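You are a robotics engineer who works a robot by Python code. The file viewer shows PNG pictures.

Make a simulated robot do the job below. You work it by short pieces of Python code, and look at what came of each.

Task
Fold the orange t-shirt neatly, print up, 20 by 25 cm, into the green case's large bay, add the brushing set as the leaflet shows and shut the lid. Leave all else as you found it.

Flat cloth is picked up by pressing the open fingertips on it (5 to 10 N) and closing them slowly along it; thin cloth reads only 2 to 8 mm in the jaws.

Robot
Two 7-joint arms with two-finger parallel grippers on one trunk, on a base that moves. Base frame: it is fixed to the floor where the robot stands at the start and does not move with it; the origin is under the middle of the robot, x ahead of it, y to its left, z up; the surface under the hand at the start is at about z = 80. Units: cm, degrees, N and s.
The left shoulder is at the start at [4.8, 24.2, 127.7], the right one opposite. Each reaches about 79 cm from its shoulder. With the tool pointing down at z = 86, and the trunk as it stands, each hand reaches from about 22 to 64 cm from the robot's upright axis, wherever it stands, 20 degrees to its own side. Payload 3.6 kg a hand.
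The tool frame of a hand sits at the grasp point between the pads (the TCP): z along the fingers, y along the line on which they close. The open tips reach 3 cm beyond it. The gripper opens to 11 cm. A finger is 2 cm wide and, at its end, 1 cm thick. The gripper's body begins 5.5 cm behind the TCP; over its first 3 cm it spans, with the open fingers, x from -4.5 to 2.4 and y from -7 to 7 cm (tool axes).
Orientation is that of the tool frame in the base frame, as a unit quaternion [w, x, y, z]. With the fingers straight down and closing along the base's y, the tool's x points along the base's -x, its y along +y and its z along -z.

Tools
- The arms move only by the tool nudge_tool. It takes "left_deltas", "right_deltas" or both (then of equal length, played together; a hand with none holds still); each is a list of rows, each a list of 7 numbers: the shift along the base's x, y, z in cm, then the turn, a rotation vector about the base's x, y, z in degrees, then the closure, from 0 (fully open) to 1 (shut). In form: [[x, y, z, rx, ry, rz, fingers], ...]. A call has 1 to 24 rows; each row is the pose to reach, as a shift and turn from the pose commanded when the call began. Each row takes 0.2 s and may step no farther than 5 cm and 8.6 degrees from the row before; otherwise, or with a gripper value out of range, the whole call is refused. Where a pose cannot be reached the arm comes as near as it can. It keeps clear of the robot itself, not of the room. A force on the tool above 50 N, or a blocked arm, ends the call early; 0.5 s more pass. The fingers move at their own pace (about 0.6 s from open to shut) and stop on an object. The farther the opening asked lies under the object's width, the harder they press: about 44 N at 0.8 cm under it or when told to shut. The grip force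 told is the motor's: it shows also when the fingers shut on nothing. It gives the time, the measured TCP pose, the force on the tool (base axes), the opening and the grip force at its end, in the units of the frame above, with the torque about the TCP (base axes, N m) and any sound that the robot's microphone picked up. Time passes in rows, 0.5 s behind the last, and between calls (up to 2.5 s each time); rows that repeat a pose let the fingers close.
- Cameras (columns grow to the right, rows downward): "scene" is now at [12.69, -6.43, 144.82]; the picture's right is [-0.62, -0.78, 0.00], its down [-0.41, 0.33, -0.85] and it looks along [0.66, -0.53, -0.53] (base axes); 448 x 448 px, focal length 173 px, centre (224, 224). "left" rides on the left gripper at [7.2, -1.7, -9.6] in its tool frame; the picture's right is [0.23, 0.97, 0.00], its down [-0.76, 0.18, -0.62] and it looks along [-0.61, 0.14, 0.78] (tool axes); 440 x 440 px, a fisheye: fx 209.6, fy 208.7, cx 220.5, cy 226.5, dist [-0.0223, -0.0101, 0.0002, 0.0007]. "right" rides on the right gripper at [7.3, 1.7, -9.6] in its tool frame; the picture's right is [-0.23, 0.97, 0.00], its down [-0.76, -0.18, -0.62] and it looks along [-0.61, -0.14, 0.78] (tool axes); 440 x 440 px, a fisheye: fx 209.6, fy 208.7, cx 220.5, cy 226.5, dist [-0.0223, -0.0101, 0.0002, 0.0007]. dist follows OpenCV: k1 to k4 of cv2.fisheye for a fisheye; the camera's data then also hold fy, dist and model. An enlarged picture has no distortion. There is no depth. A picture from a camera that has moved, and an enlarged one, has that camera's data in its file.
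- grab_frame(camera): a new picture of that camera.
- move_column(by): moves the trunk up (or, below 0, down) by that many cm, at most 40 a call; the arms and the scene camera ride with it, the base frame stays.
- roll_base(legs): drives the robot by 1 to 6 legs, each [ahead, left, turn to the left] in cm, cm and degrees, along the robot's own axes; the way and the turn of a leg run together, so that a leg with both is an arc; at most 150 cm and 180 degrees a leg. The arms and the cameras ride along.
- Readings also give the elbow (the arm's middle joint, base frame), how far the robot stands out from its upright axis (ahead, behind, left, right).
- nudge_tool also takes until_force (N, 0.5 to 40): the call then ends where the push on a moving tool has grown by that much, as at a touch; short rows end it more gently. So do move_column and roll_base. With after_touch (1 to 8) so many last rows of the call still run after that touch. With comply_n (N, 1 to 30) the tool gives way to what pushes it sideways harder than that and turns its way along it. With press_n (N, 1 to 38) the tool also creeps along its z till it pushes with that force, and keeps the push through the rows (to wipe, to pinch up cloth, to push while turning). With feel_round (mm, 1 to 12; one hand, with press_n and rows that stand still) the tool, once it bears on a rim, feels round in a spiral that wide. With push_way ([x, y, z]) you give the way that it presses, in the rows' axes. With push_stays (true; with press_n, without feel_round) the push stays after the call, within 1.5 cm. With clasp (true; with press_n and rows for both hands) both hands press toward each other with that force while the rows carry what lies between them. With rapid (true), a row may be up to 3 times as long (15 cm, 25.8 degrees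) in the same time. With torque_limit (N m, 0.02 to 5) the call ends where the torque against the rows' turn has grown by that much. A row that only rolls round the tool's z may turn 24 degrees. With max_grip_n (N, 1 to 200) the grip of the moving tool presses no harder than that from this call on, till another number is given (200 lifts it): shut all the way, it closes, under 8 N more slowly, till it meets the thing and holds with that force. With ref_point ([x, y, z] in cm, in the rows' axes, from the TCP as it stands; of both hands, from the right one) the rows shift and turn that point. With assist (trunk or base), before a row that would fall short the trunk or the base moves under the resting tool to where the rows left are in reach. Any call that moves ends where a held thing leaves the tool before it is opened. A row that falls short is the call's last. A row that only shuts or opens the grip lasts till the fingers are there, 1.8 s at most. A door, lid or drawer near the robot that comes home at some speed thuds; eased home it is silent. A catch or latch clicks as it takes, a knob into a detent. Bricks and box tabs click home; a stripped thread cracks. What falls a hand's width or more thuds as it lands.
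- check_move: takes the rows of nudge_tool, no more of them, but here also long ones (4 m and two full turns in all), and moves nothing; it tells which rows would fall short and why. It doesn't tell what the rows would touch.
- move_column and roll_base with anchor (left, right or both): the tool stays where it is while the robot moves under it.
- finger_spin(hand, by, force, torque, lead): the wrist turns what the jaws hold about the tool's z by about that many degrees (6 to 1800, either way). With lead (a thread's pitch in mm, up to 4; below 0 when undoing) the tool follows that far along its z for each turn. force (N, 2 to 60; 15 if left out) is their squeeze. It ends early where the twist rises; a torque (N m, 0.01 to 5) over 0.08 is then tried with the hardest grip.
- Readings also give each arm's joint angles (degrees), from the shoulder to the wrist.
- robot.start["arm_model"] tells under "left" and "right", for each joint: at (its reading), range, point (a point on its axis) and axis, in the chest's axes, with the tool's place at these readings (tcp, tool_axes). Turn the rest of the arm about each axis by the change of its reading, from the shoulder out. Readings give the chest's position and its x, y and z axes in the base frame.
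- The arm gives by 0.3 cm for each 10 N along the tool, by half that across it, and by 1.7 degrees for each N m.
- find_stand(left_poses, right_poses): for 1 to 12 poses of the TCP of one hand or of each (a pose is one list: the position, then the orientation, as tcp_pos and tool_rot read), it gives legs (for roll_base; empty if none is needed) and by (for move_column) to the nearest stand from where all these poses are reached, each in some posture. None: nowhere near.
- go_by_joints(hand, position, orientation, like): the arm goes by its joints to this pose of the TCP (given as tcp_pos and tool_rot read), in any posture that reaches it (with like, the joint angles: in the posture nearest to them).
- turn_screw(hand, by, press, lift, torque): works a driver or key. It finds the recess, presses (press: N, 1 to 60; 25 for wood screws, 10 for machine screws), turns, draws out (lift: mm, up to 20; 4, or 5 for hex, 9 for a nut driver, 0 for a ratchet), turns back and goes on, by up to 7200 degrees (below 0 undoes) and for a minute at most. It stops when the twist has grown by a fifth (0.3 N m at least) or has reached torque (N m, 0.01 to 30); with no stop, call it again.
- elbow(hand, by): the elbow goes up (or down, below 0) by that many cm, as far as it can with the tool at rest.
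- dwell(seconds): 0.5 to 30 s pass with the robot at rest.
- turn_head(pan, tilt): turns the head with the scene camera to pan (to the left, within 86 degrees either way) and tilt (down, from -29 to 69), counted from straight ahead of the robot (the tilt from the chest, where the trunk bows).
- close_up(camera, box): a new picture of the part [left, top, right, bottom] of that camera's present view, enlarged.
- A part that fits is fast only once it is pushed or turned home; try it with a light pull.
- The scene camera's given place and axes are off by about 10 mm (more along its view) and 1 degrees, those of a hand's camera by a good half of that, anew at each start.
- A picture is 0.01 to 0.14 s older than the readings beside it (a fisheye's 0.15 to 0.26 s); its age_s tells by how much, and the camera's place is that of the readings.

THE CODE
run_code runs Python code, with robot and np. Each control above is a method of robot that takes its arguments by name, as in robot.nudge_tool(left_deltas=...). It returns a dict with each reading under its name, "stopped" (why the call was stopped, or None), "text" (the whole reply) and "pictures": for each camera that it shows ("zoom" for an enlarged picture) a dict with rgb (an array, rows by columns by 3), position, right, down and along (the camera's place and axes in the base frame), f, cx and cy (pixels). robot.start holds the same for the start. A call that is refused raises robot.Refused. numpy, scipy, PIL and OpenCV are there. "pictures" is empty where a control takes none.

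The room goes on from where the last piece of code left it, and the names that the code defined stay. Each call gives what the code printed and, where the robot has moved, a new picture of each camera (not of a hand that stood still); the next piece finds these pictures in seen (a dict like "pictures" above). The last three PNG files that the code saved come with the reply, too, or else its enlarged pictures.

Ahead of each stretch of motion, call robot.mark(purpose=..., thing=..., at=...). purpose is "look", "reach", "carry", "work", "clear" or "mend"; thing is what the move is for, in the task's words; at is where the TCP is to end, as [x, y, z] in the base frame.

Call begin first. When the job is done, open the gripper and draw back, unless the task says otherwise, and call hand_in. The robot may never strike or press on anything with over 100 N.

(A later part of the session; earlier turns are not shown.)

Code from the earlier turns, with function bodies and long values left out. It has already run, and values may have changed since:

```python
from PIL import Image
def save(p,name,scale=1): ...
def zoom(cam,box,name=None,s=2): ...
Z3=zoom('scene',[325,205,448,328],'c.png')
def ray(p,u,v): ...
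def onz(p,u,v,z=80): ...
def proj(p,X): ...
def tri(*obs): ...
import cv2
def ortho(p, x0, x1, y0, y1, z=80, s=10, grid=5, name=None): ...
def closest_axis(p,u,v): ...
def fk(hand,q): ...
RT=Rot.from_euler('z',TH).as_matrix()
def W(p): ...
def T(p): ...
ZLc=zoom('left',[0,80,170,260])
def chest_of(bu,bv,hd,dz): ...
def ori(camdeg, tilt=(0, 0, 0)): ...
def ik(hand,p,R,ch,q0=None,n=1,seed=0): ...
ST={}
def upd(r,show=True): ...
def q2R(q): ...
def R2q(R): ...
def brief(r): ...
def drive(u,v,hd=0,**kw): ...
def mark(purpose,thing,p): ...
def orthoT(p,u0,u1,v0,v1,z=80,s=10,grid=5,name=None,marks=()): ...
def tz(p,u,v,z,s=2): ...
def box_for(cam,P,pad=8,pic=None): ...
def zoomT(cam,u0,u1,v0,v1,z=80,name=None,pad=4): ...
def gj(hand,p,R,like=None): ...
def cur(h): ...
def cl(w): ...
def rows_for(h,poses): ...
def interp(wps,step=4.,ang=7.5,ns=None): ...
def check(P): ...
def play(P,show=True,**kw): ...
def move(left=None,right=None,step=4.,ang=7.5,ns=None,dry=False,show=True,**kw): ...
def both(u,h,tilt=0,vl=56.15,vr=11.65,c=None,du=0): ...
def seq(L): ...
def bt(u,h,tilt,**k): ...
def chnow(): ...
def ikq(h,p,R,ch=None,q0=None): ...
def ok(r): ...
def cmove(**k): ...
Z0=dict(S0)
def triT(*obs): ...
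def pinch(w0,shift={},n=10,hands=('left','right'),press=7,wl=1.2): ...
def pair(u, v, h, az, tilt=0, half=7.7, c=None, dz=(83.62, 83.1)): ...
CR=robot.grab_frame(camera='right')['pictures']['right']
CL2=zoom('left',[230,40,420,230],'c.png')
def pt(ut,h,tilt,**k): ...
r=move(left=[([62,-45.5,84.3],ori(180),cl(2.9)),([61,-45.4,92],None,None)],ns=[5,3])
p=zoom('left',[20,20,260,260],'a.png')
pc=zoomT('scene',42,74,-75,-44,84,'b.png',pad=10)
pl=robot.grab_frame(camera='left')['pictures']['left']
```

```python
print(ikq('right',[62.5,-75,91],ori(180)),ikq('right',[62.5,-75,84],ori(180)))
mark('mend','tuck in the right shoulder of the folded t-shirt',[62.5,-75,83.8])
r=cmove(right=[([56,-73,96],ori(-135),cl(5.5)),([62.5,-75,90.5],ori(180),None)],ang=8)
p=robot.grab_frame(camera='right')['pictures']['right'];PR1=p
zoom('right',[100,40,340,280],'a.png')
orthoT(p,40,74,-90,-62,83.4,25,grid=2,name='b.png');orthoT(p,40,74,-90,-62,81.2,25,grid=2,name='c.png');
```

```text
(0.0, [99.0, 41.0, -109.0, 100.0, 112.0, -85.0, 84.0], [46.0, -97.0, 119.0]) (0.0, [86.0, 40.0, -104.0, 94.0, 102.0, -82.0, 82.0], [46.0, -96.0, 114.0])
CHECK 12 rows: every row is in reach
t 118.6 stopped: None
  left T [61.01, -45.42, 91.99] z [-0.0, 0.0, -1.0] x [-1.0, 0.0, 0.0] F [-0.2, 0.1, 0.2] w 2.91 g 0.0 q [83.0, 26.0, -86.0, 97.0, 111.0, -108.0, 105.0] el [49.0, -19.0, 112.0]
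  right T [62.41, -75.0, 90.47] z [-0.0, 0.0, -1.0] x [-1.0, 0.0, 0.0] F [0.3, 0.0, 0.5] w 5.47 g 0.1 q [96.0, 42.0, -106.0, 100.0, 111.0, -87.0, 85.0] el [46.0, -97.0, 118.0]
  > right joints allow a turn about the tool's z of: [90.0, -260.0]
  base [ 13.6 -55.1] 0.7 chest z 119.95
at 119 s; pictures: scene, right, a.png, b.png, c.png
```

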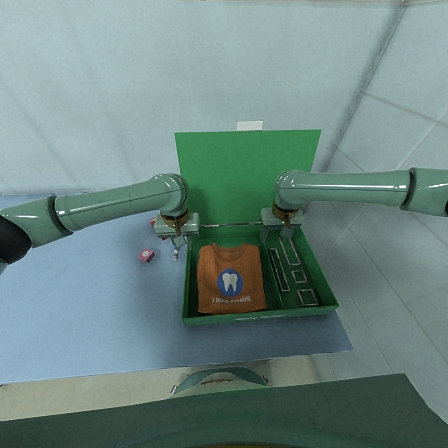

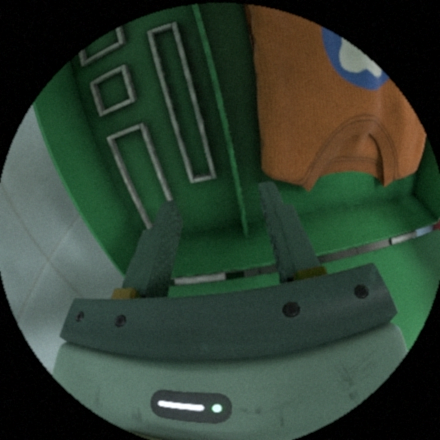

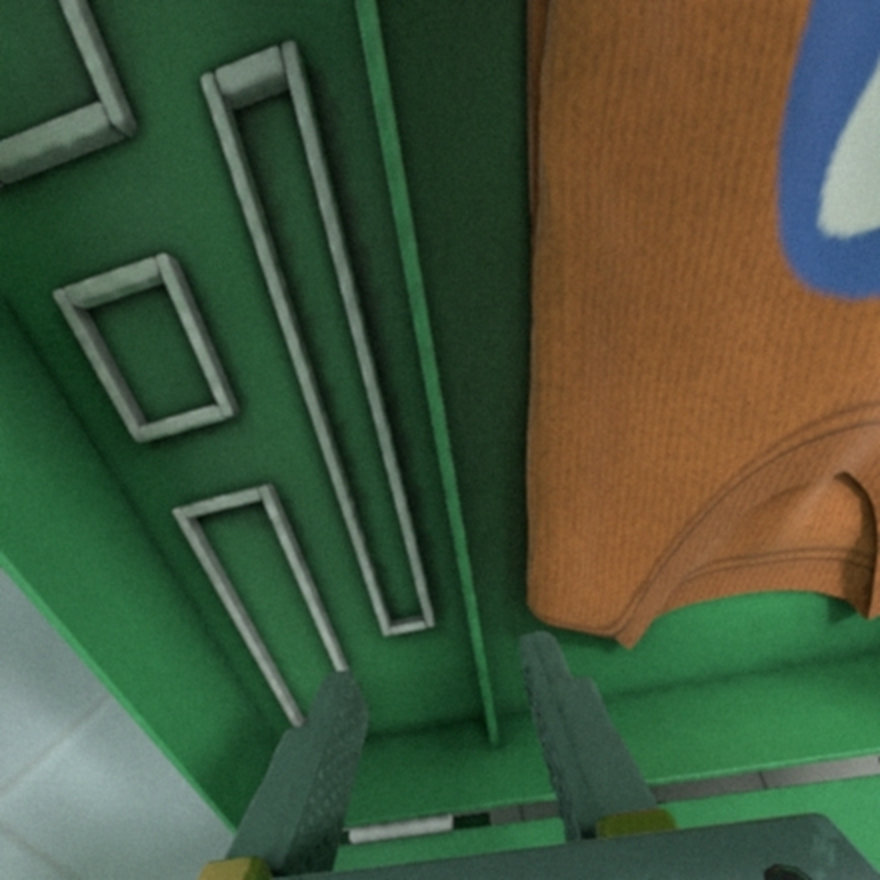

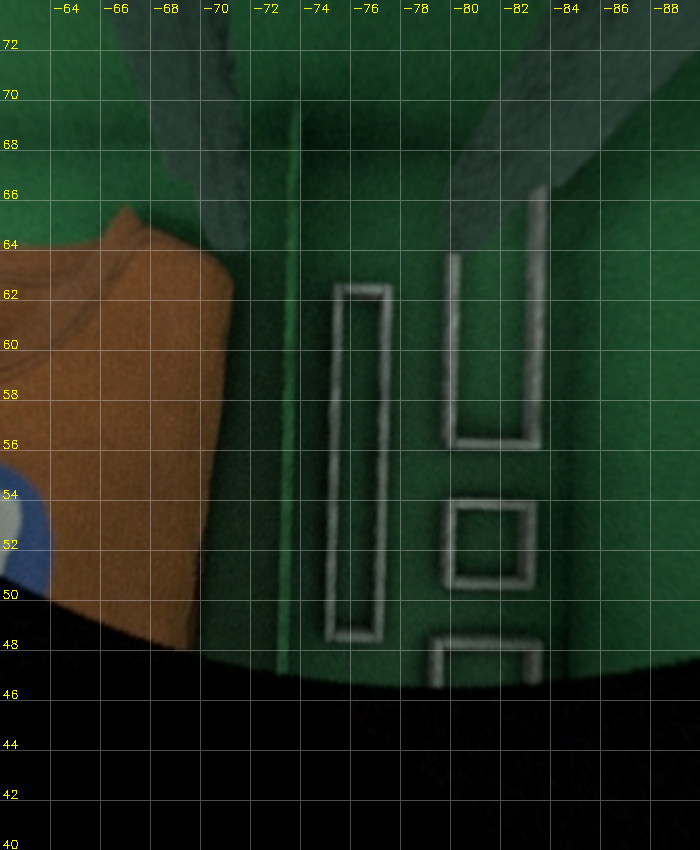

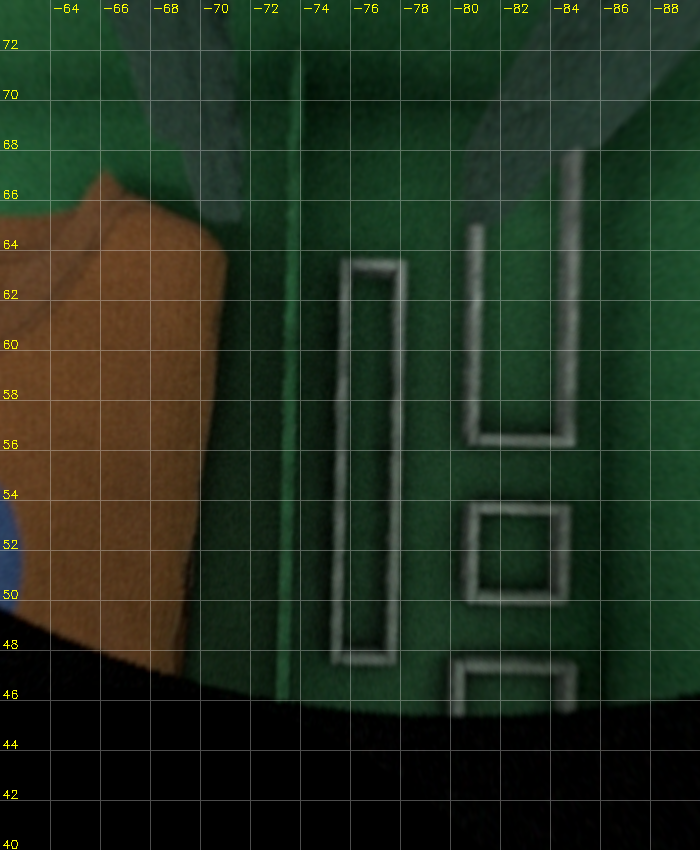

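```python
r=move(right=[([62.2,-75.75,87],ori(180),cl(5.9)),([62.2,-75.75,83.75],None,None)],ns=[2,3],until_force=4)
if not r['stopped']:
    r=move(right=[([62.2,-73.8,83.75],ori(180),cl(9.8)),([62.2,-75.5,83.8],None,cl(6.4)),([60,-75.5,92],None,None)],ns=[9,5,3])
pc=zoomT('scene',42,74,-75,-44,84,'b.png',pad=10)
pl=robot.grab_frame(camera='left')['pictures']['left'];pr=robot.grab_frame(camera='right')['pictures']['right'];PR2=pr
Image.fromarray(np.hstack([orthoT(p,38,74,-76,-43,82,15,grid=2) for p in(pc,pl,pr)])).save('c.png')
```

```text
t 121.8 stopped: None
  left T [61.02, -45.41, 91.98] z [-0.0, 0.0, -1.0] x [-1.0, 0.0, 0.0] F [-0.1, 0.0, 0.2] w 2.91 g 0.0 q [83.0, 26.0, -86.0, 97.0, 111.0, -108.0, 105.0] el [49.0, -19.0, 112.0]
  right T [62.29, -75.72, 83.76] z [-0.0, -0.01, -1.0] x [-1.0, -0.01, 0.0] F [0.4, -0.2, 0.4] w 5.78 g 0.0 q [87.0, 40.0, -106.0, 95.0, 102.0, -80.0, 81.0] el [46.0, -97.0, 114.0]
  > right joints allow a turn about the tool's z of: [90.0, -250.0]
  base [ 13.6 -55.1] 0.7 chest z 119.95
t 125.6 stopped: None
  left T [61.01, -45.4, 91.97] z [-0.0, 0.0, -1.0] x [-1.0, 0.0, 0.0] F [-0.2, 0.4, -0.1] w 2.91 g 0.0 q [83.0, 26.0, -86.0, 97.0, 111.0, -108.0, 105.0] el [49.0, -19.0, 112.0]
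  right T [60.0, -75.49, 92.01] z [0.0, 0.0, -1.0] x [-1.0, 0.0, 0.0] F [0.5, 0.0, 0.5] w 6.37 g 0.0 q [97.0, 46.0, -106.0, 107.0, 111.0, -89.0, 89.0] el [45.0, -99.0, 119.0]
  > right joints allow a turn about the tool's z of: [100.0, -270.0]
  base [ 13.6 -55.1] 0.7 chest z 119.95
at 126 s; pictures: scene, right, b.png, c.png
```

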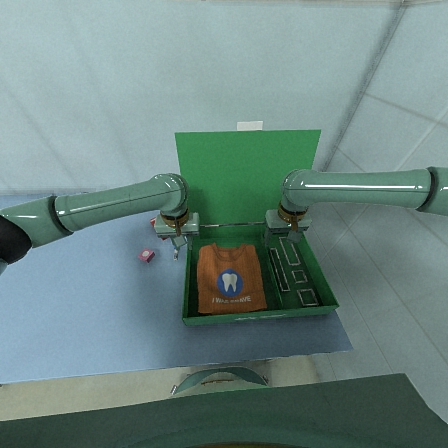

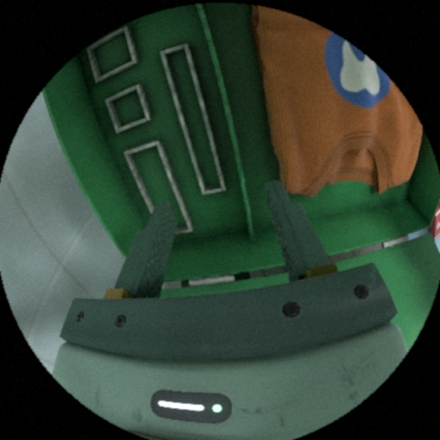

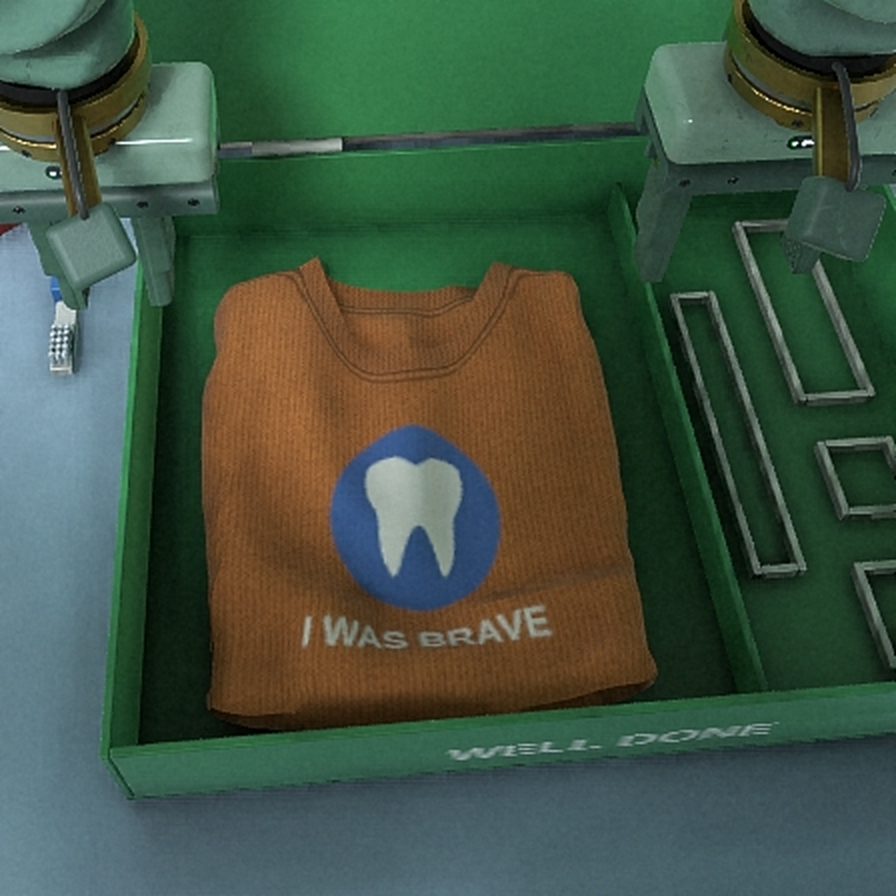

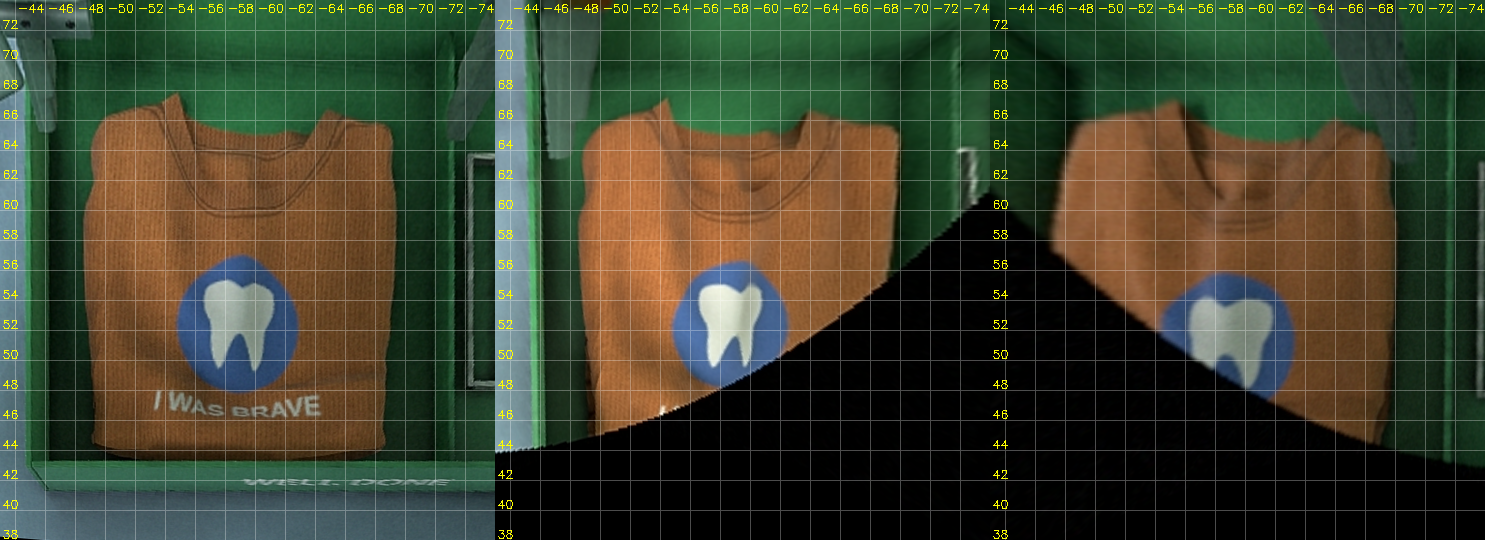

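```python
print('timer top',triT((CL2,428,704),(Z3,240,318),(Z0,121,371)),'base',tz(CL2,393,695,80.3),tz(Z3,211,367,80.3))
print('paste top corners',[triT((CL2,*a),(Z3,*b)) for a,b in[((371,494),(75,461)),((228,551),(222,613)),((229,597),(270,601)),((364,544),(117,455))]])
print('floss top corners',[triT((CL2,*a),(Z3,*b)) for a,b in[((178,409),(139,660)),((204,455),(217,700)),((163,505),(190,754))]])
print('brush',triT((CL2,246,632),(Z3,285,565)),triT((CL2,241,654),(Z3,313,568)),triT((CL2,90,606),(Z3,397,826)))
orthoT(CL2,56,100,-50,-24,82,18,grid=2,name='a.png')
SC=zoomT('scene',42,70,-87,-72,81,'b.png',pad=6)
Image.fromarray(np.hstack([orthoT(p,40,72,-90,-70,81.2,22,grid=2) for p in(SC,PR2,CR)])).save('c.png')
```

```text
timer top (array([ 95.4 , -40.42,  85.  ]), [0.7, 0.71, 1.02]) base [ 94.97 -40.92  80.3 ] [ 95.07 -39.62  80.3 ]
paste top corners [(array([ 80.68, -28.56,  81.43]), [0.63, 0.63]), (array([ 71.61, -34.55,  81.27]), [0.42, 0.42]), (array([ 73.56, -37.43,  81.12]), [0.36, 0.36]), (array([ 82.55, -31.31,  81.15]), [0.48, 0.48])]
floss top corners [(array([ 63.57, -28.38,  84.16]), [1.3, 1.3]), (array([ 64.87, -31.12,  83.6 ]), [0.77, 0.77]), (array([ 65.64, -32.99,  76.81]), [0.07, 0.07])]
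brush (array([ 77.08, -39.41,  80.53]), [0.47, 0.47]) (array([ 77.94, -41.25,  80.02]), [0.4, 0.4]) (array([ 62.24, -41.03,  79.26]), [0.63, 0.63])
at 126 s; pictures: a.png, b.png, c.png
```

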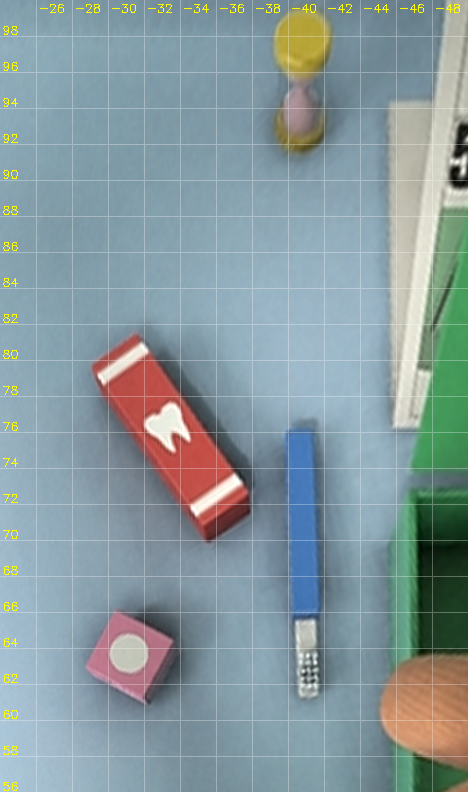

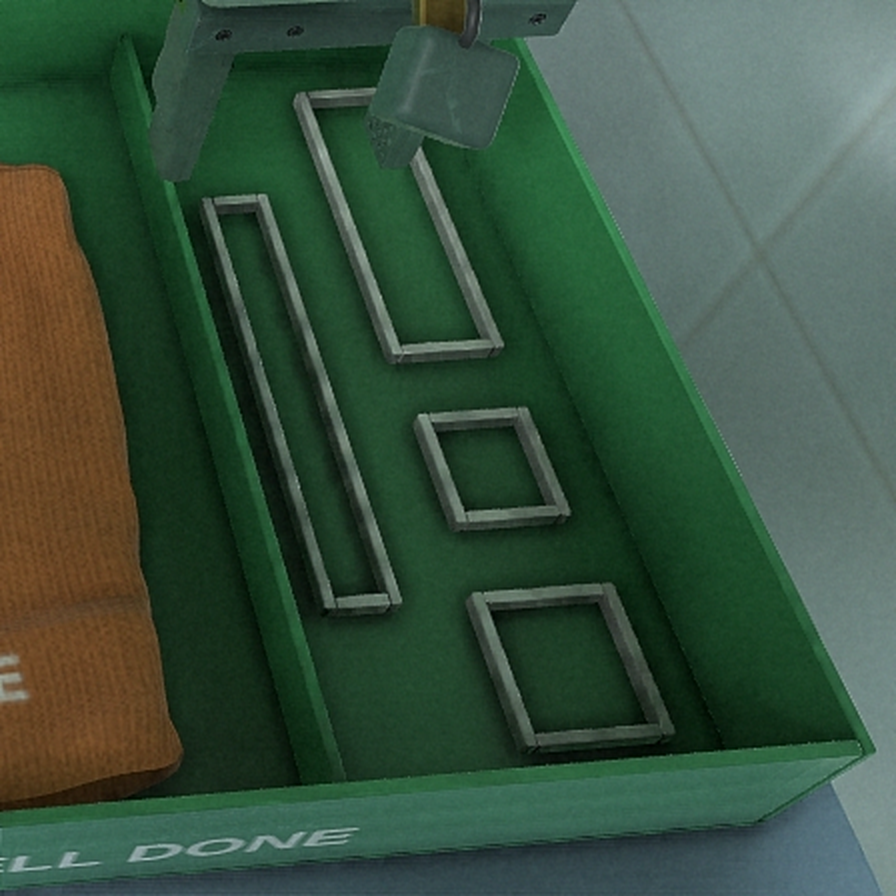

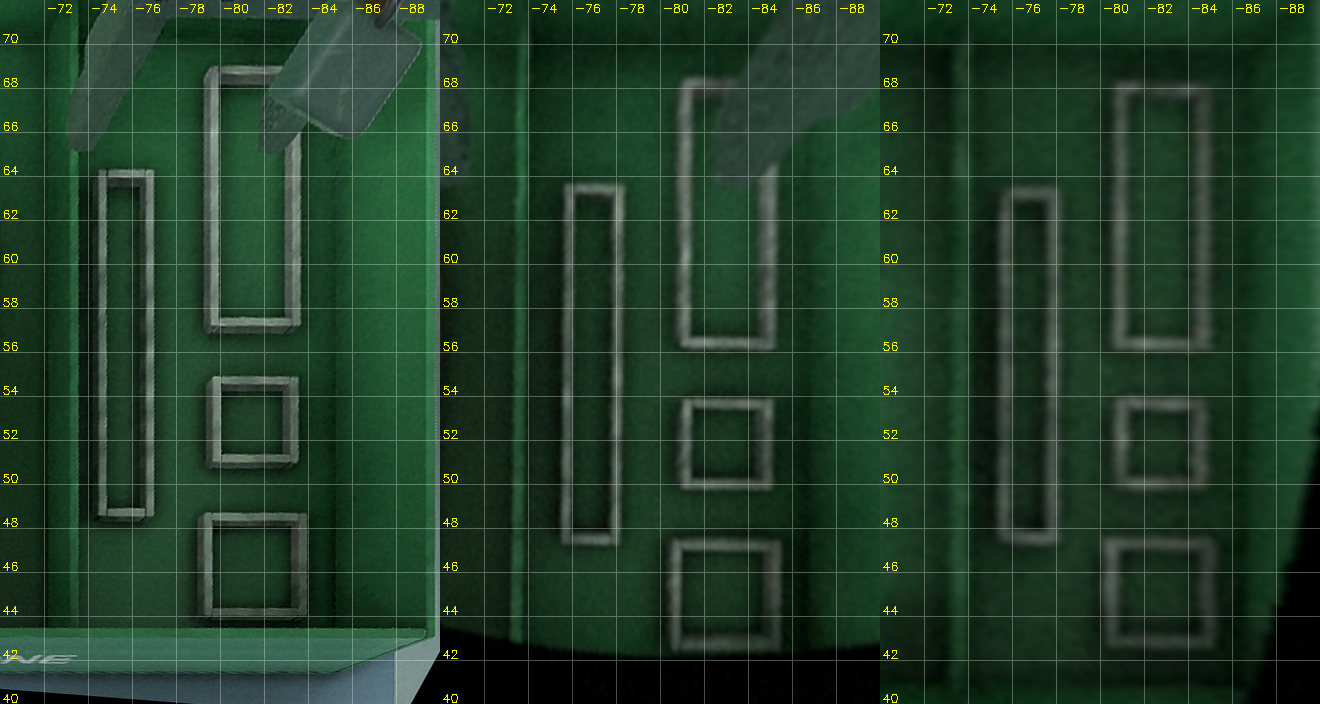

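```python
def cam_pose(c,R): return np.array(c)-R@np.array([7.2,-1.7,-9.6])
Rlook=ori(90,(-18,-12,0));Plook=cam_pose([86,-45,125],Rlook);print(Plook,Rlook[:,2])
q0=ST['left_joint angles']
for st in[(17,-50,-50),(17,-50,-58),(17,-54,-45)]:
    ch=chest_of(*st,-8);print(st)
    for n,p,R in[('look',Plook,Rlook),('timer',[95,-40.5,86],ori(180)),('timer t',[94.5,-40.5,86],ori(180,(0,-10,0))),('paste',[76.5,-33,84],ori(212)),('brush',[71,-40.6,83.7],ori(180)),('floss',[63.6,-30.8,84],ori(150)),('cbrush',[55.6,-76.6,84],ori(180)),('cpaste',[62.3,-82.6,84.5],ori(180)),('ctimer',[52,-82.6,86],ori(90)),('cfloss',[45.3,-82.6,85],ori(90))]:
        print('  ',n,ikq('left',p,R,ch,q0=[80,30,-85,80,110,-105,60]))
```

```text
[ 89.39 -54.74 118.63] [ 0.2  -0.31 -0.93]
(17, -50, -50)
   look (0.0, [98.0, 69.0, -62.0, 75.0, 126.0, -123.0, 7.0], [69.0, -30.0, 122.0])
   timer (0.0, [68.0, 64.0, -79.0, 39.0, 118.0, -87.0, 49.0], [68.0, -32.0, 113.0])
   timer t (0.0, [68.0, 73.0, -84.0, 60.0, 107.0, -72.0, 58.0], [67.0, -27.0, 115.0])
   paste (0.0, [70.0, 100.0, -102.0, 103.0, 102.0, -63.0, 103.0], [61.0, -16.0, 120.0])
   brush (0.0, [68.0, 94.0, -100.0, 116.0, 93.0, -67.0, 95.0], [63.0, -18.0, 119.0])
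   floss (0.0, [71.0, 114.0, -114.0, 129.0, 80.0, -58.0, 58.0], [55.0, -11.0, 123.0])
   cbrush (0.0, [84.0, 28.0, -107.0, 93.0, 103.0, -82.0, 142.0], [66.0, -52.0, 114.0])
   cpaste (0.0, [80.0, 21.0, -97.0, 67.0, 107.0, -88.0, 124.0], [64.0, -55.0, 112.0])
   ctimer (0.0, [74.0, 17.0, -88.0, 83.0, 102.0, -101.0, 57.0], [62.0, -56.0, 109.0])
   cfloss (0.0, [73.0, 12.0, -90.0, 86.0, 100.0, -101.0, 67.0], [60.0, -58.0, 108.0])
(17, -50, -58)
   look (0.0, [99.0, 83.0, -63.0, 82.0, 129.0, -124.0, 9.0], [69.0, -30.0, 122.0])
   timer (0.0, [64.0, 79.0, -86.0, 49.0, 126.0, -80.0, 48.0], [69.0, -32.0, 115.0])
   timer t (0.0, [68.0, 87.0, -93.0, 66.0, 112.0, -64.0, 56.0], [68.0, -28.0, 117.0])
   paste (0.0, [72.0, 111.0, -110.0, 105.0, 102.0, -57.0, 99.0], [61.0, -18.0, 122.0])
   brush (0.0, [71.0, 106.0, -108.0, 119.0, 90.0, -61.0, 92.0], [63.0, -20.0, 121.0])
   floss (0.0, [55.0, 121.0, -113.0, 130.0, 72.0, -40.0, 58.0], [58.0, -17.0, 128.0])
   cbrush (0.0, [77.0, 41.0, -98.0, 102.0, 98.0, -88.0, 149.0], [68.0, -52.0, 112.0])
   cpaste (0.0, [81.0, 34.0, -100.0, 79.0, 107.0, -85.0, 130.0], [67.0, -56.0, 113.0])
   ctimer (0.0, [73.0, 29.0, -87.0, 92.0, 102.0, -100.0, 63.0], [65.0, -57.0, 109.0])
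   cfloss (0.0, [72.0, 22.0, -90.0, 95.0, 100.0, -100.0, 73.0], [62.0, -60.0, 108.0])
(17, -54, -45)
   look (0.0, [98.0, 65.0, -61.0, 73.0, 126.0, -123.0, 4.0], [67.0, -32.0, 122.0])
   timer (0.0, [71.0, 56.0, -77.0, 29.0, 116.0, -90.0, 42.0], [67.0, -36.0, 112.0])
   timer t (0.0, [68.0, 69.0, -82.0, 55.0, 107.0, -74.0, 53.0], [66.0, -29.0, 114.0])
   paste (0.0, [70.0, 97.0, -100.0, 100.0, 104.0, -65.0, 98.0], [59.0, -17.0, 120.0])
   brush (0.0, [68.0, 92.0, -99.0, 114.0, 94.0, -68.0, 89.0], [60.0, -19.0, 119.0])
   floss (0.0, [71.0, 112.0, -112.0, 126.0, 84.0, -58.0, 50.0], [52.0, -13.0, 122.0])
   cbrush (0.0, [79.0, 29.0, -100.0, 97.0, 100.0, -89.0, 143.0], [66.0, -51.0, 112.0])
   cpaste (0.0, [79.0, 21.0, -96.0, 72.0, 106.0, -89.0, 125.0], [64.0, -55.0, 112.0])
   ctimer (0.0, [73.0, 17.0, -89.0, 88.0, 102.0, -102.0, 58.0], [62.0, -56.0, 109.0])
   cfloss (0.0, [72.0, 12.0, -92.0, 92.0, 100.0, -102.0, 68.0], [60.0, -58.0, 108.0])
at 126 s; pictures: none, as the robot has not moved
```

```python
ch=chnow()
for p,R in[([48,-77,104],ori(180,(0,-35,0))),([50,-77,106],ori(180,(0,-55,0))),([46,-77,102],ori(180))]:
    print(p)
    for q0 in([60,20,-40,120,110,-120,90],[40,15,-20,125,110,-140,90],[80,35,-80,125,100,-110,90]):
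        e,q,el,m=ik('right',p,R,ch,q0=q0)[0]
        print('  ',round(e,2),q.round(),el.round(),'radius',np.hypot(el[0]-13.6,el[1]+55.1).round(1),round(m))
print(ST['stands out'])
```

```text
[48, -77, 104]
   5.91 [  57.   47.  -39.  144.  135. -164.  146.] [  39. -100.  107.] radius 52.0 0
   5.91 [  57.   47.  -39.  144.  135. -164.  146.] [  39. -100.  107.] radius 52.0 0
   5.91 [ 137.   54. -128.  144.   98.  -82.  114.] [  38. -102.  131.] radius 53.1 0
[50, -77, 106]
   8.71 [ 113.   56. -104.  144.   87. -106.  127.] [  40. -103.  124.] radius 54.6 0
   8.71 [  97.   57.  -87.  144.   90. -116.  127.] [  41. -103.  120.] radius 54.9 0
   8.71 [ 152.   36. -147.  144.   74.  -69.  134.] [ 38. -95. 139.] radius 47.3 0
[46, -77, 102]
   0.0 [  76.   59.  -62.  142.  137. -131.  128.] [  38. -104.  114.] radius 54.8 2
   0.0 [  67.   56.  -53.  142.  143. -141.  135.] [  38. -103.  111.] radius 54.2 2
   0.0 [  96.   62.  -84.  142.  130. -114.  117.] [  38. -105.  119.] radius 55.4 2
[53.0, 32.0, 41.0, 52.0]
at 126 s; pictures: none, as the robot has not moved
```

```python
mark('clear','folded t-shirt',[70,-36,104])
r=cmove(left=[([63,-43,97],ori(170),cl(4)),([70,-36,104],ori(150),cl(5))],right=[([59,-75,94.5],ori(180),None),([57,-74,97],ori(180),None)])
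mark('look','leaflet behind the lid',Plook)
dh=np.radians(-55.7);d=np.array([3.3,0.0])
M=np.array([[np.sin(dh),-(1-np.cos(dh))],[1-np.cos(dh),np.sin(dh)]])/dh;d=np.linalg.solve(M,d)
r=upd(robot.roll_base(legs=[[0.1,9,0],[float(d[0]),float(d[1]),-55.7]],anchor='left'))
print(ST['stands out'])
```

```text
CHECK 6 rows: every row is in reach
t 127.3 stopped: None
  left T [70.03, -36.04, 104.03] z [-0.0, -0.0, -1.0] x [-0.87, 0.5, 0.0] F [0.0, -0.1, 0.1] w 5.0 g 0.0 q [93.0, 30.0, -76.0, 78.0, 128.0, -126.0, 62.0] el [49.0, -17.0, 118.0]
  right T [56.97, -74.0, 96.99] z [0.0, 0.0, -1.0] x [-1.0, 0.0, 0.0] F [0.4, -0.1, 0.1] w 6.37 g 0.1 q [105.0, 47.0, -106.0, 116.0, 118.0, -94.0, 98.0] el [44.0, -99.0, 122.0]
  > left joints allow a turn about the tool's z of: [250.0, -150.0]
  > right joints allow a turn about the tool's z of: [90.0, -300.0]
  base [ 13.6 -55.1] 0.7 chest z 119.96
t 137.9 stopped: None
  left T [70.09, -36.98, 104.12] z [-0.0, -0.0, -1.0] x [-0.86, 0.52, 0.0] F [0.1, 0.0, 0.2] w 5.0 g 0.2 q [92.0, 120.0, -80.0, 132.0, 133.0, -113.0, 75.0] el [57.0, -11.0, 122.0]
  right T [24.55, -92.51, 97.01] z [0.0, 0.0, -1.0] x [-0.55, 0.84, 0.0] F [0.1, -0.6, 0.3] w 6.37 g 0.1 q [105.0, 47.0, -106.0, 116.0, 118.0, -94.0, 97.0] el [-4.0, -96.0, 122.0]
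  base [ 16.8 -45.6] -56.0 chest z 120.05
[49.0, 30.0, 59.0, 52.0]
at 138 s; pictures: scene, right, left
```

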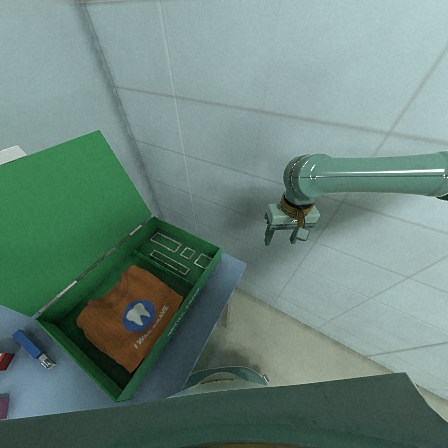

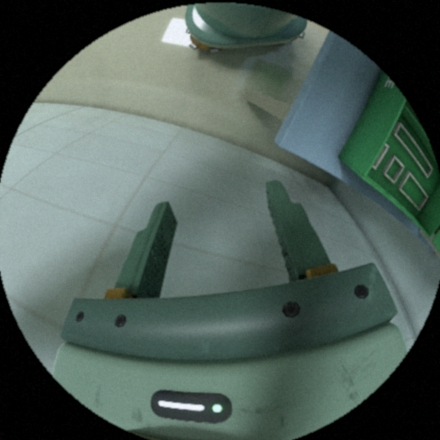

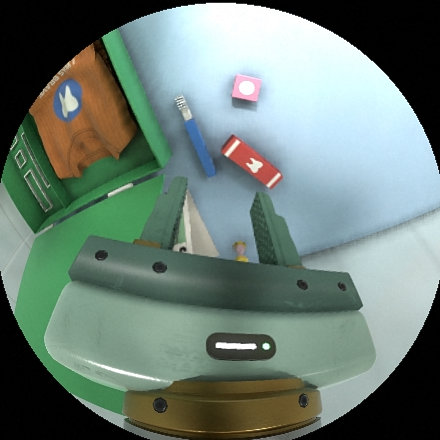

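```python
PL1=zoom('left',[150,55,330,235],'c.png');PL1f=seen['left']
upd(robot.turn_head(pan=42,tilt=45),False)
mark('look','leaflet behind the lid',[89,-52,121])
r=cmove(left=[([79,-35,116],ori(125,(-6,-4,0)),cl(8)),([86,-42,121.5],ori(102,(-13,-9,0)),cl(11)),([89,-52,121],Rlook,None)],step=4,ang=8)
LF=zoomT('left',76,97,-90,-45,93,'a.png',pad=10)
```

```text
CHECK 11 rows: every row is in reach
t 142.1 stopped: None
  left T [89.09, -52.06, 120.97] z [0.2, -0.31, -0.93] x [0.03, 0.95, -0.31] F [-0.5, 0.7, 0.8] w 11.0 g 0.0 q [88.0, 76.0, -40.0, 82.0, 134.0, -140.0, 21.0] el [71.0, -29.0, 120.0]
  right T [24.57, -92.51, 97.01] z [0.0, 0.0, -1.0] x [-0.55, 0.84, 0.0] F [0.0, -0.4, -0.1] w 6.37 g 0.1 q [105.0, 47.0, -106.0, 116.0, 118.0, -94.0, 98.0] el [-4.0, -96.0, 122.0]
  > left joints allow a turn about the tool's z of: [210.0, -160.0]
  base [ 16.8 -45.6] -56.0 chest z 119.94
at 142 s; pictures: scene, left, c.png, a.png
```

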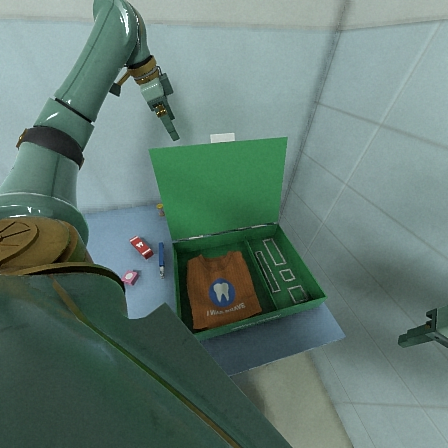

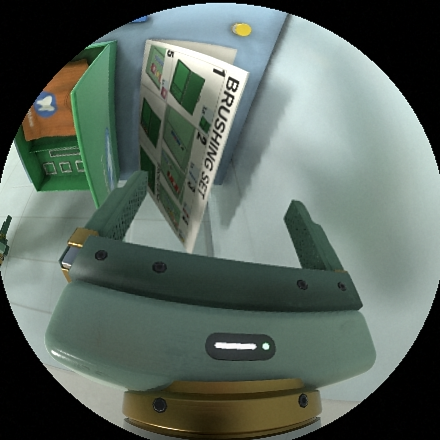

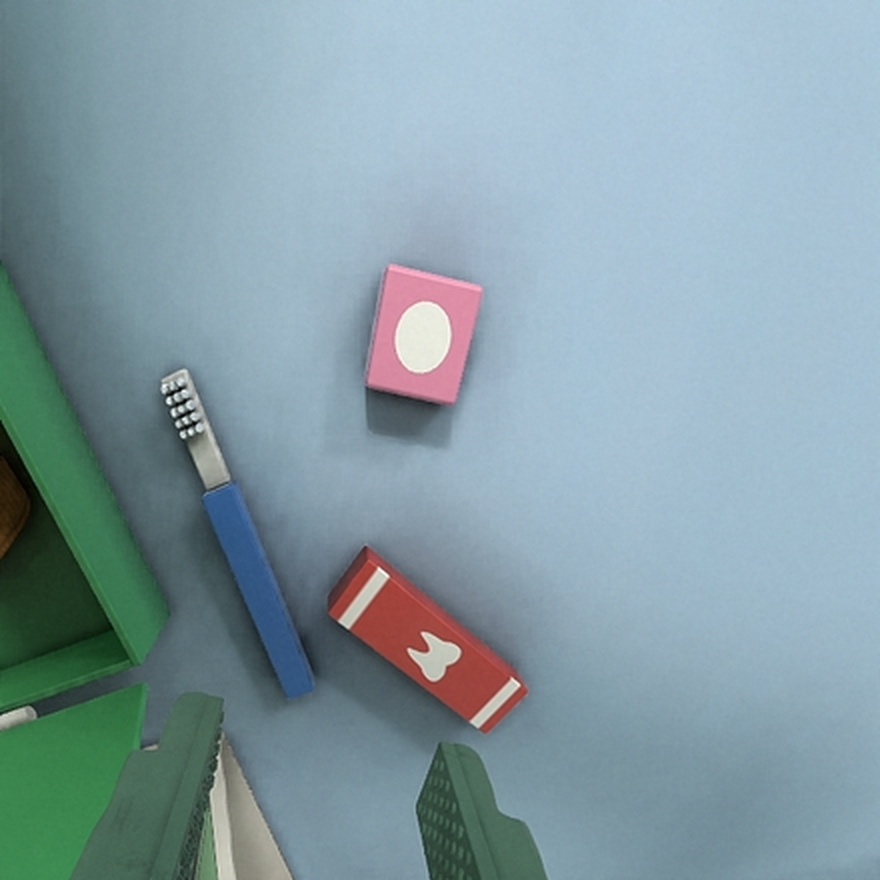

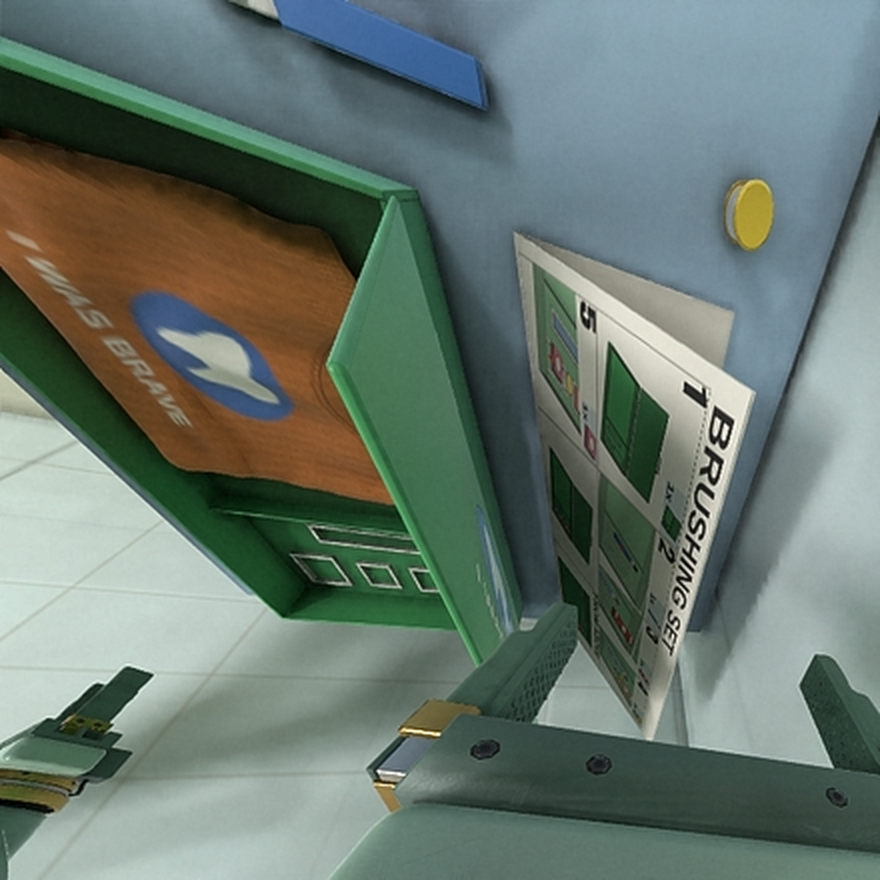

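```python
bl=tz(LF,514,233,80.3);print('bottom-left',bl)
tl,e=triT((LF,755,392),(Z3,532,94),(ZLc,402,829));print('top-left',tl,e)
up=np.array([tl[0]-bl[0],0,tl[2]-bl[2]]);Hh=np.linalg.norm(up);up/=Hh;nrm=np.cross([0,-1,0],up)
def onplane(p,u,v):
    o,d=ray(p,u/2,v/2);o=T(o);d=T(d);t=((bl-o)@nrm)/(d@nrm);X=o+t*d-bl;return np.array([-X[1],X@up])
print(Hh,onplane(LF,755,392),onplane(LF,651,742))
def rect(p,a0,a1,b0,b1,s):
    Wd=int((a1-a0)*s);Ht=int((b1-b0)*s)
    A,B=np.meshgrid(a0+(np.arange(Wd)+.5)/s,b1-(np.arange(Ht)+.5)/s)
    P=bl+A.ravel()[:,None]*np.array([0,-1,0])+B.ravel()[:,None]*up
    uv=proj(p,P@RT.T).astype(np.float32)
    return cv2.remap(np.asarray(p['rgb']).astype(np.uint8),uv[:,0].reshape(Ht,Wd)-.5,uv[:,1].reshape(Ht,Wd)-.5,cv2.INTER_CUBIC)
base_pic=robot.grab_frame(camera='left')['pictures']['left']
def panel(a0,a1,b0,b1,s=30):
    P=[bl+a*np.array([0,-1,0])+b*up for a in(a0,a1) for b in(b0,b1)]
    return rect(zoom('left',box_for('left',P,2,base_pic)),a0,a1,b0,b1,s)
Wl=onplane(LF,651,742)[0];w=Wl/4
im=np.vstack([np.hstack([panel(i*w,(i+1)*w,b0,b1) for i in range(4)]) for b0,b1 in((14,Hh+.5),(0,14))])
Image.fromarray(im).save('a.png')
```

```text
bottom-left [ 78.02 -47.34  80.3 ]
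top-left [ 93.51 -46.15 105.44] [0.82, 0.43, 0.51]
29.525120503757506 [-0.43 28.9 ] [43.55 29.26]
at 142 s; pictures: a.png
```

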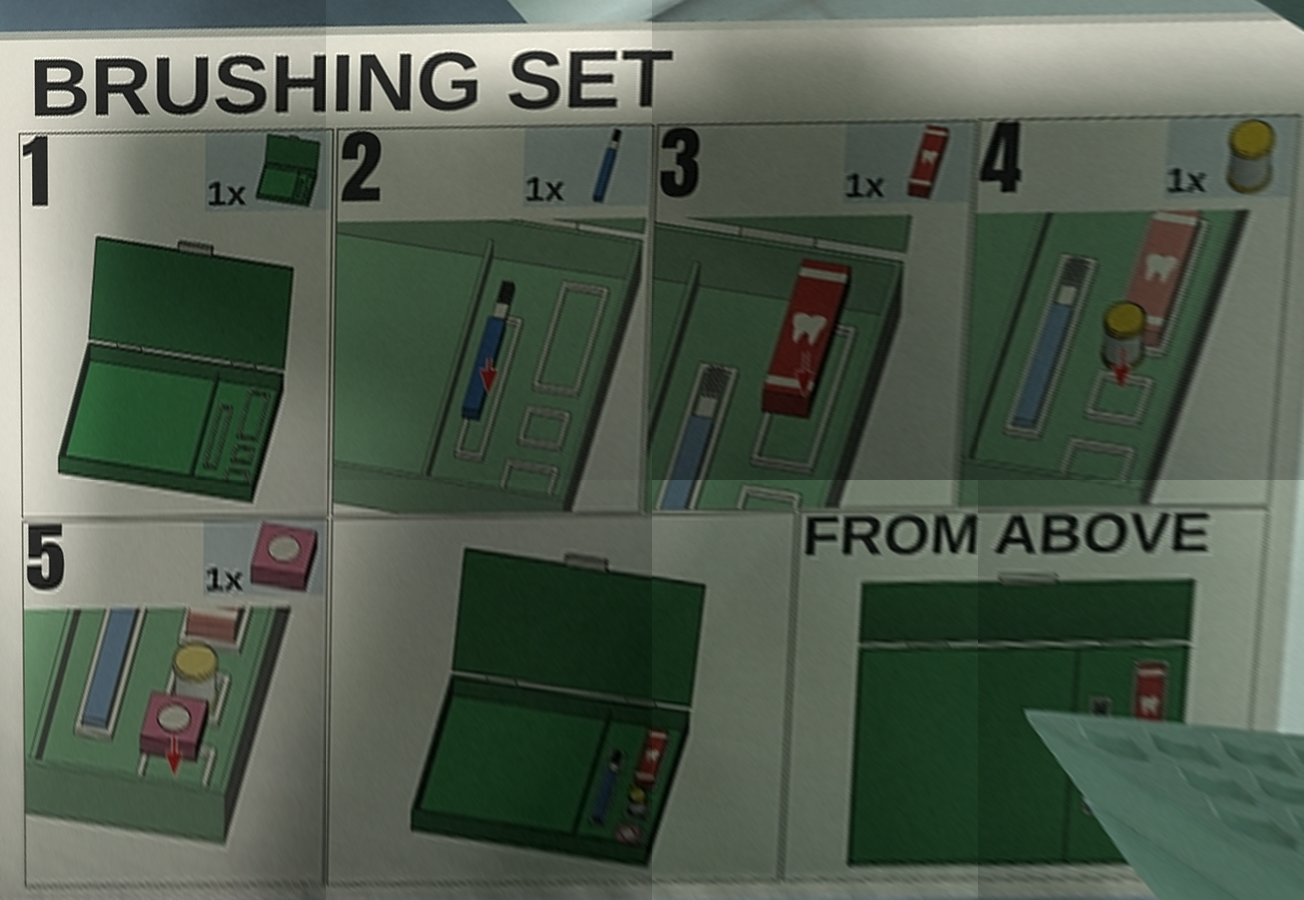

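```python
def boost(im,g=1.8): return np.clip(im.astype(float)*g,0,255).astype(np.uint8)
im=np.hstack([boost(panel(13,21,13,26,45),1.6),boost(panel(23,32,13,26,45),2),boost(panel(33,43,13,26,45),2)])
Image.fromarray(im).save('a.png')
TMtop=zoom('left',box_for('left',[[95,-40.5,85]],16,base_pic),'b.png',1)
Image.fromarray(np.hstack([orthoT(PL1,58,84,-46,-25,z,30,grid=2) for z in(81.3,82.5)])).save('c.png')
```

```text
at 142 s; pictures: a.png, b.png, c.png
```

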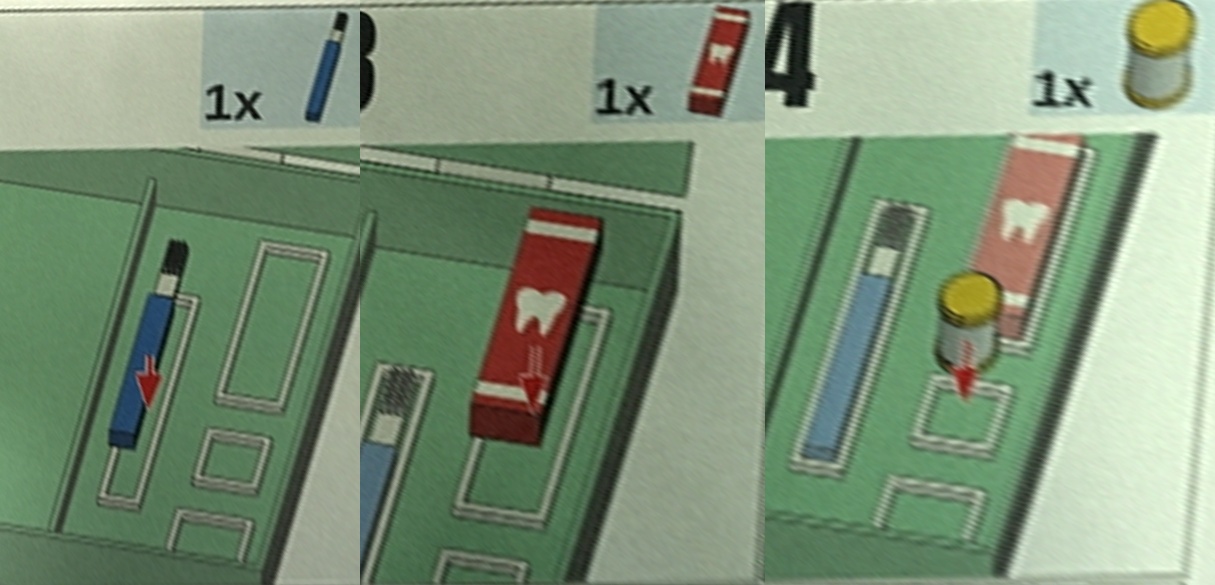

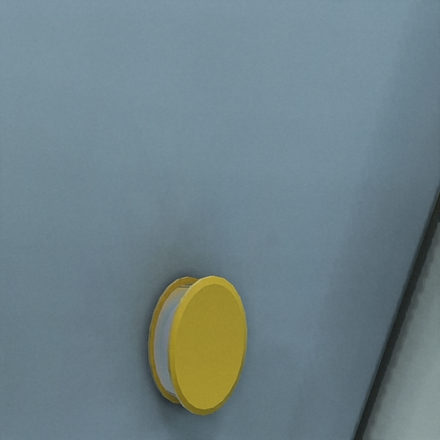

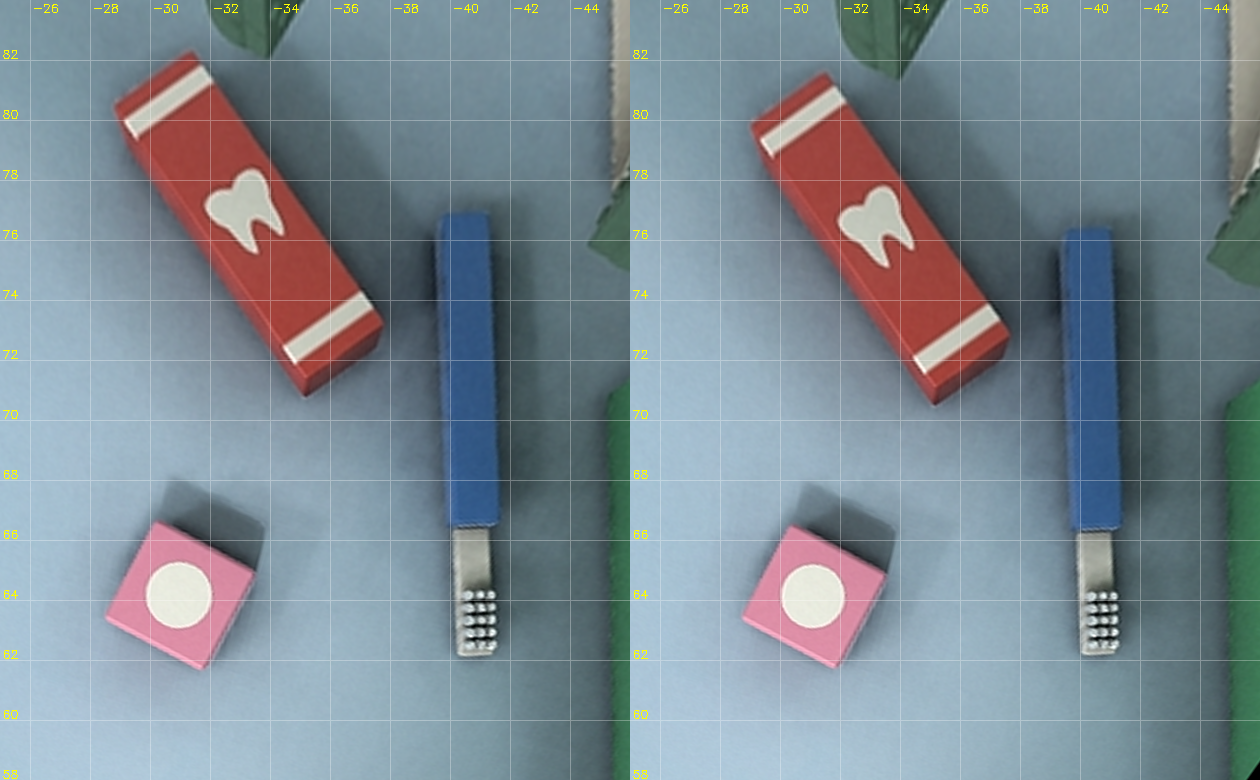

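```python
mark('reach','toothbrush',[68.3,-40.7,83.8])
r=cmove(left=[([85,-41,121],ori(108,(-11,-7,0)),cl(8)),([76,-36,113],ori(140,(-3,-2,0)),cl(5)),([69,-39,100],ori(172),cl(3.6)),([68.3,-40.7,89.5],ori(181.8),None)],step=4,ang=8)
PB=zoom('left',[150,70,330,250],'a.png');PBf=robot.grab_frame(camera='left')['pictures']['left']
orthoT(PBf,58,80,-48,-27,81.5,35,grid=1,name='b.png');
```

```text
CHECK 16 rows: every row is in reach
t 145.7 stopped: None
  left T [68.22, -40.65, 89.5] z [-0.0, 0.01, -1.0] x [-1.0, -0.03, 0.0] F [0.3, 0.2, 0.2] w 3.59 g 0.1 q [78.0, 107.0, -100.0, 132.0, 96.0, -77.0, 107.0] el [63.0, -16.0, 121.0]
  right T [24.55, -92.5, 97.02] z [0.0, 0.0, -1.0] x [-0.55, 0.84, 0.0] F [0.1, -0.5, 0.4] w 6.37 g 0.0 q [105.0, 47.0, -106.0, 116.0, 118.0, -94.0, 97.0] el [-4.0, -96.0, 122.0]
  > left joints allow a turn about the tool's z of: [280.0, -60.0]
  base [ 16.8 -45.5] -56.0 chest z 120.06
at 146 s; pictures: scene, left, a.png, b.png
```

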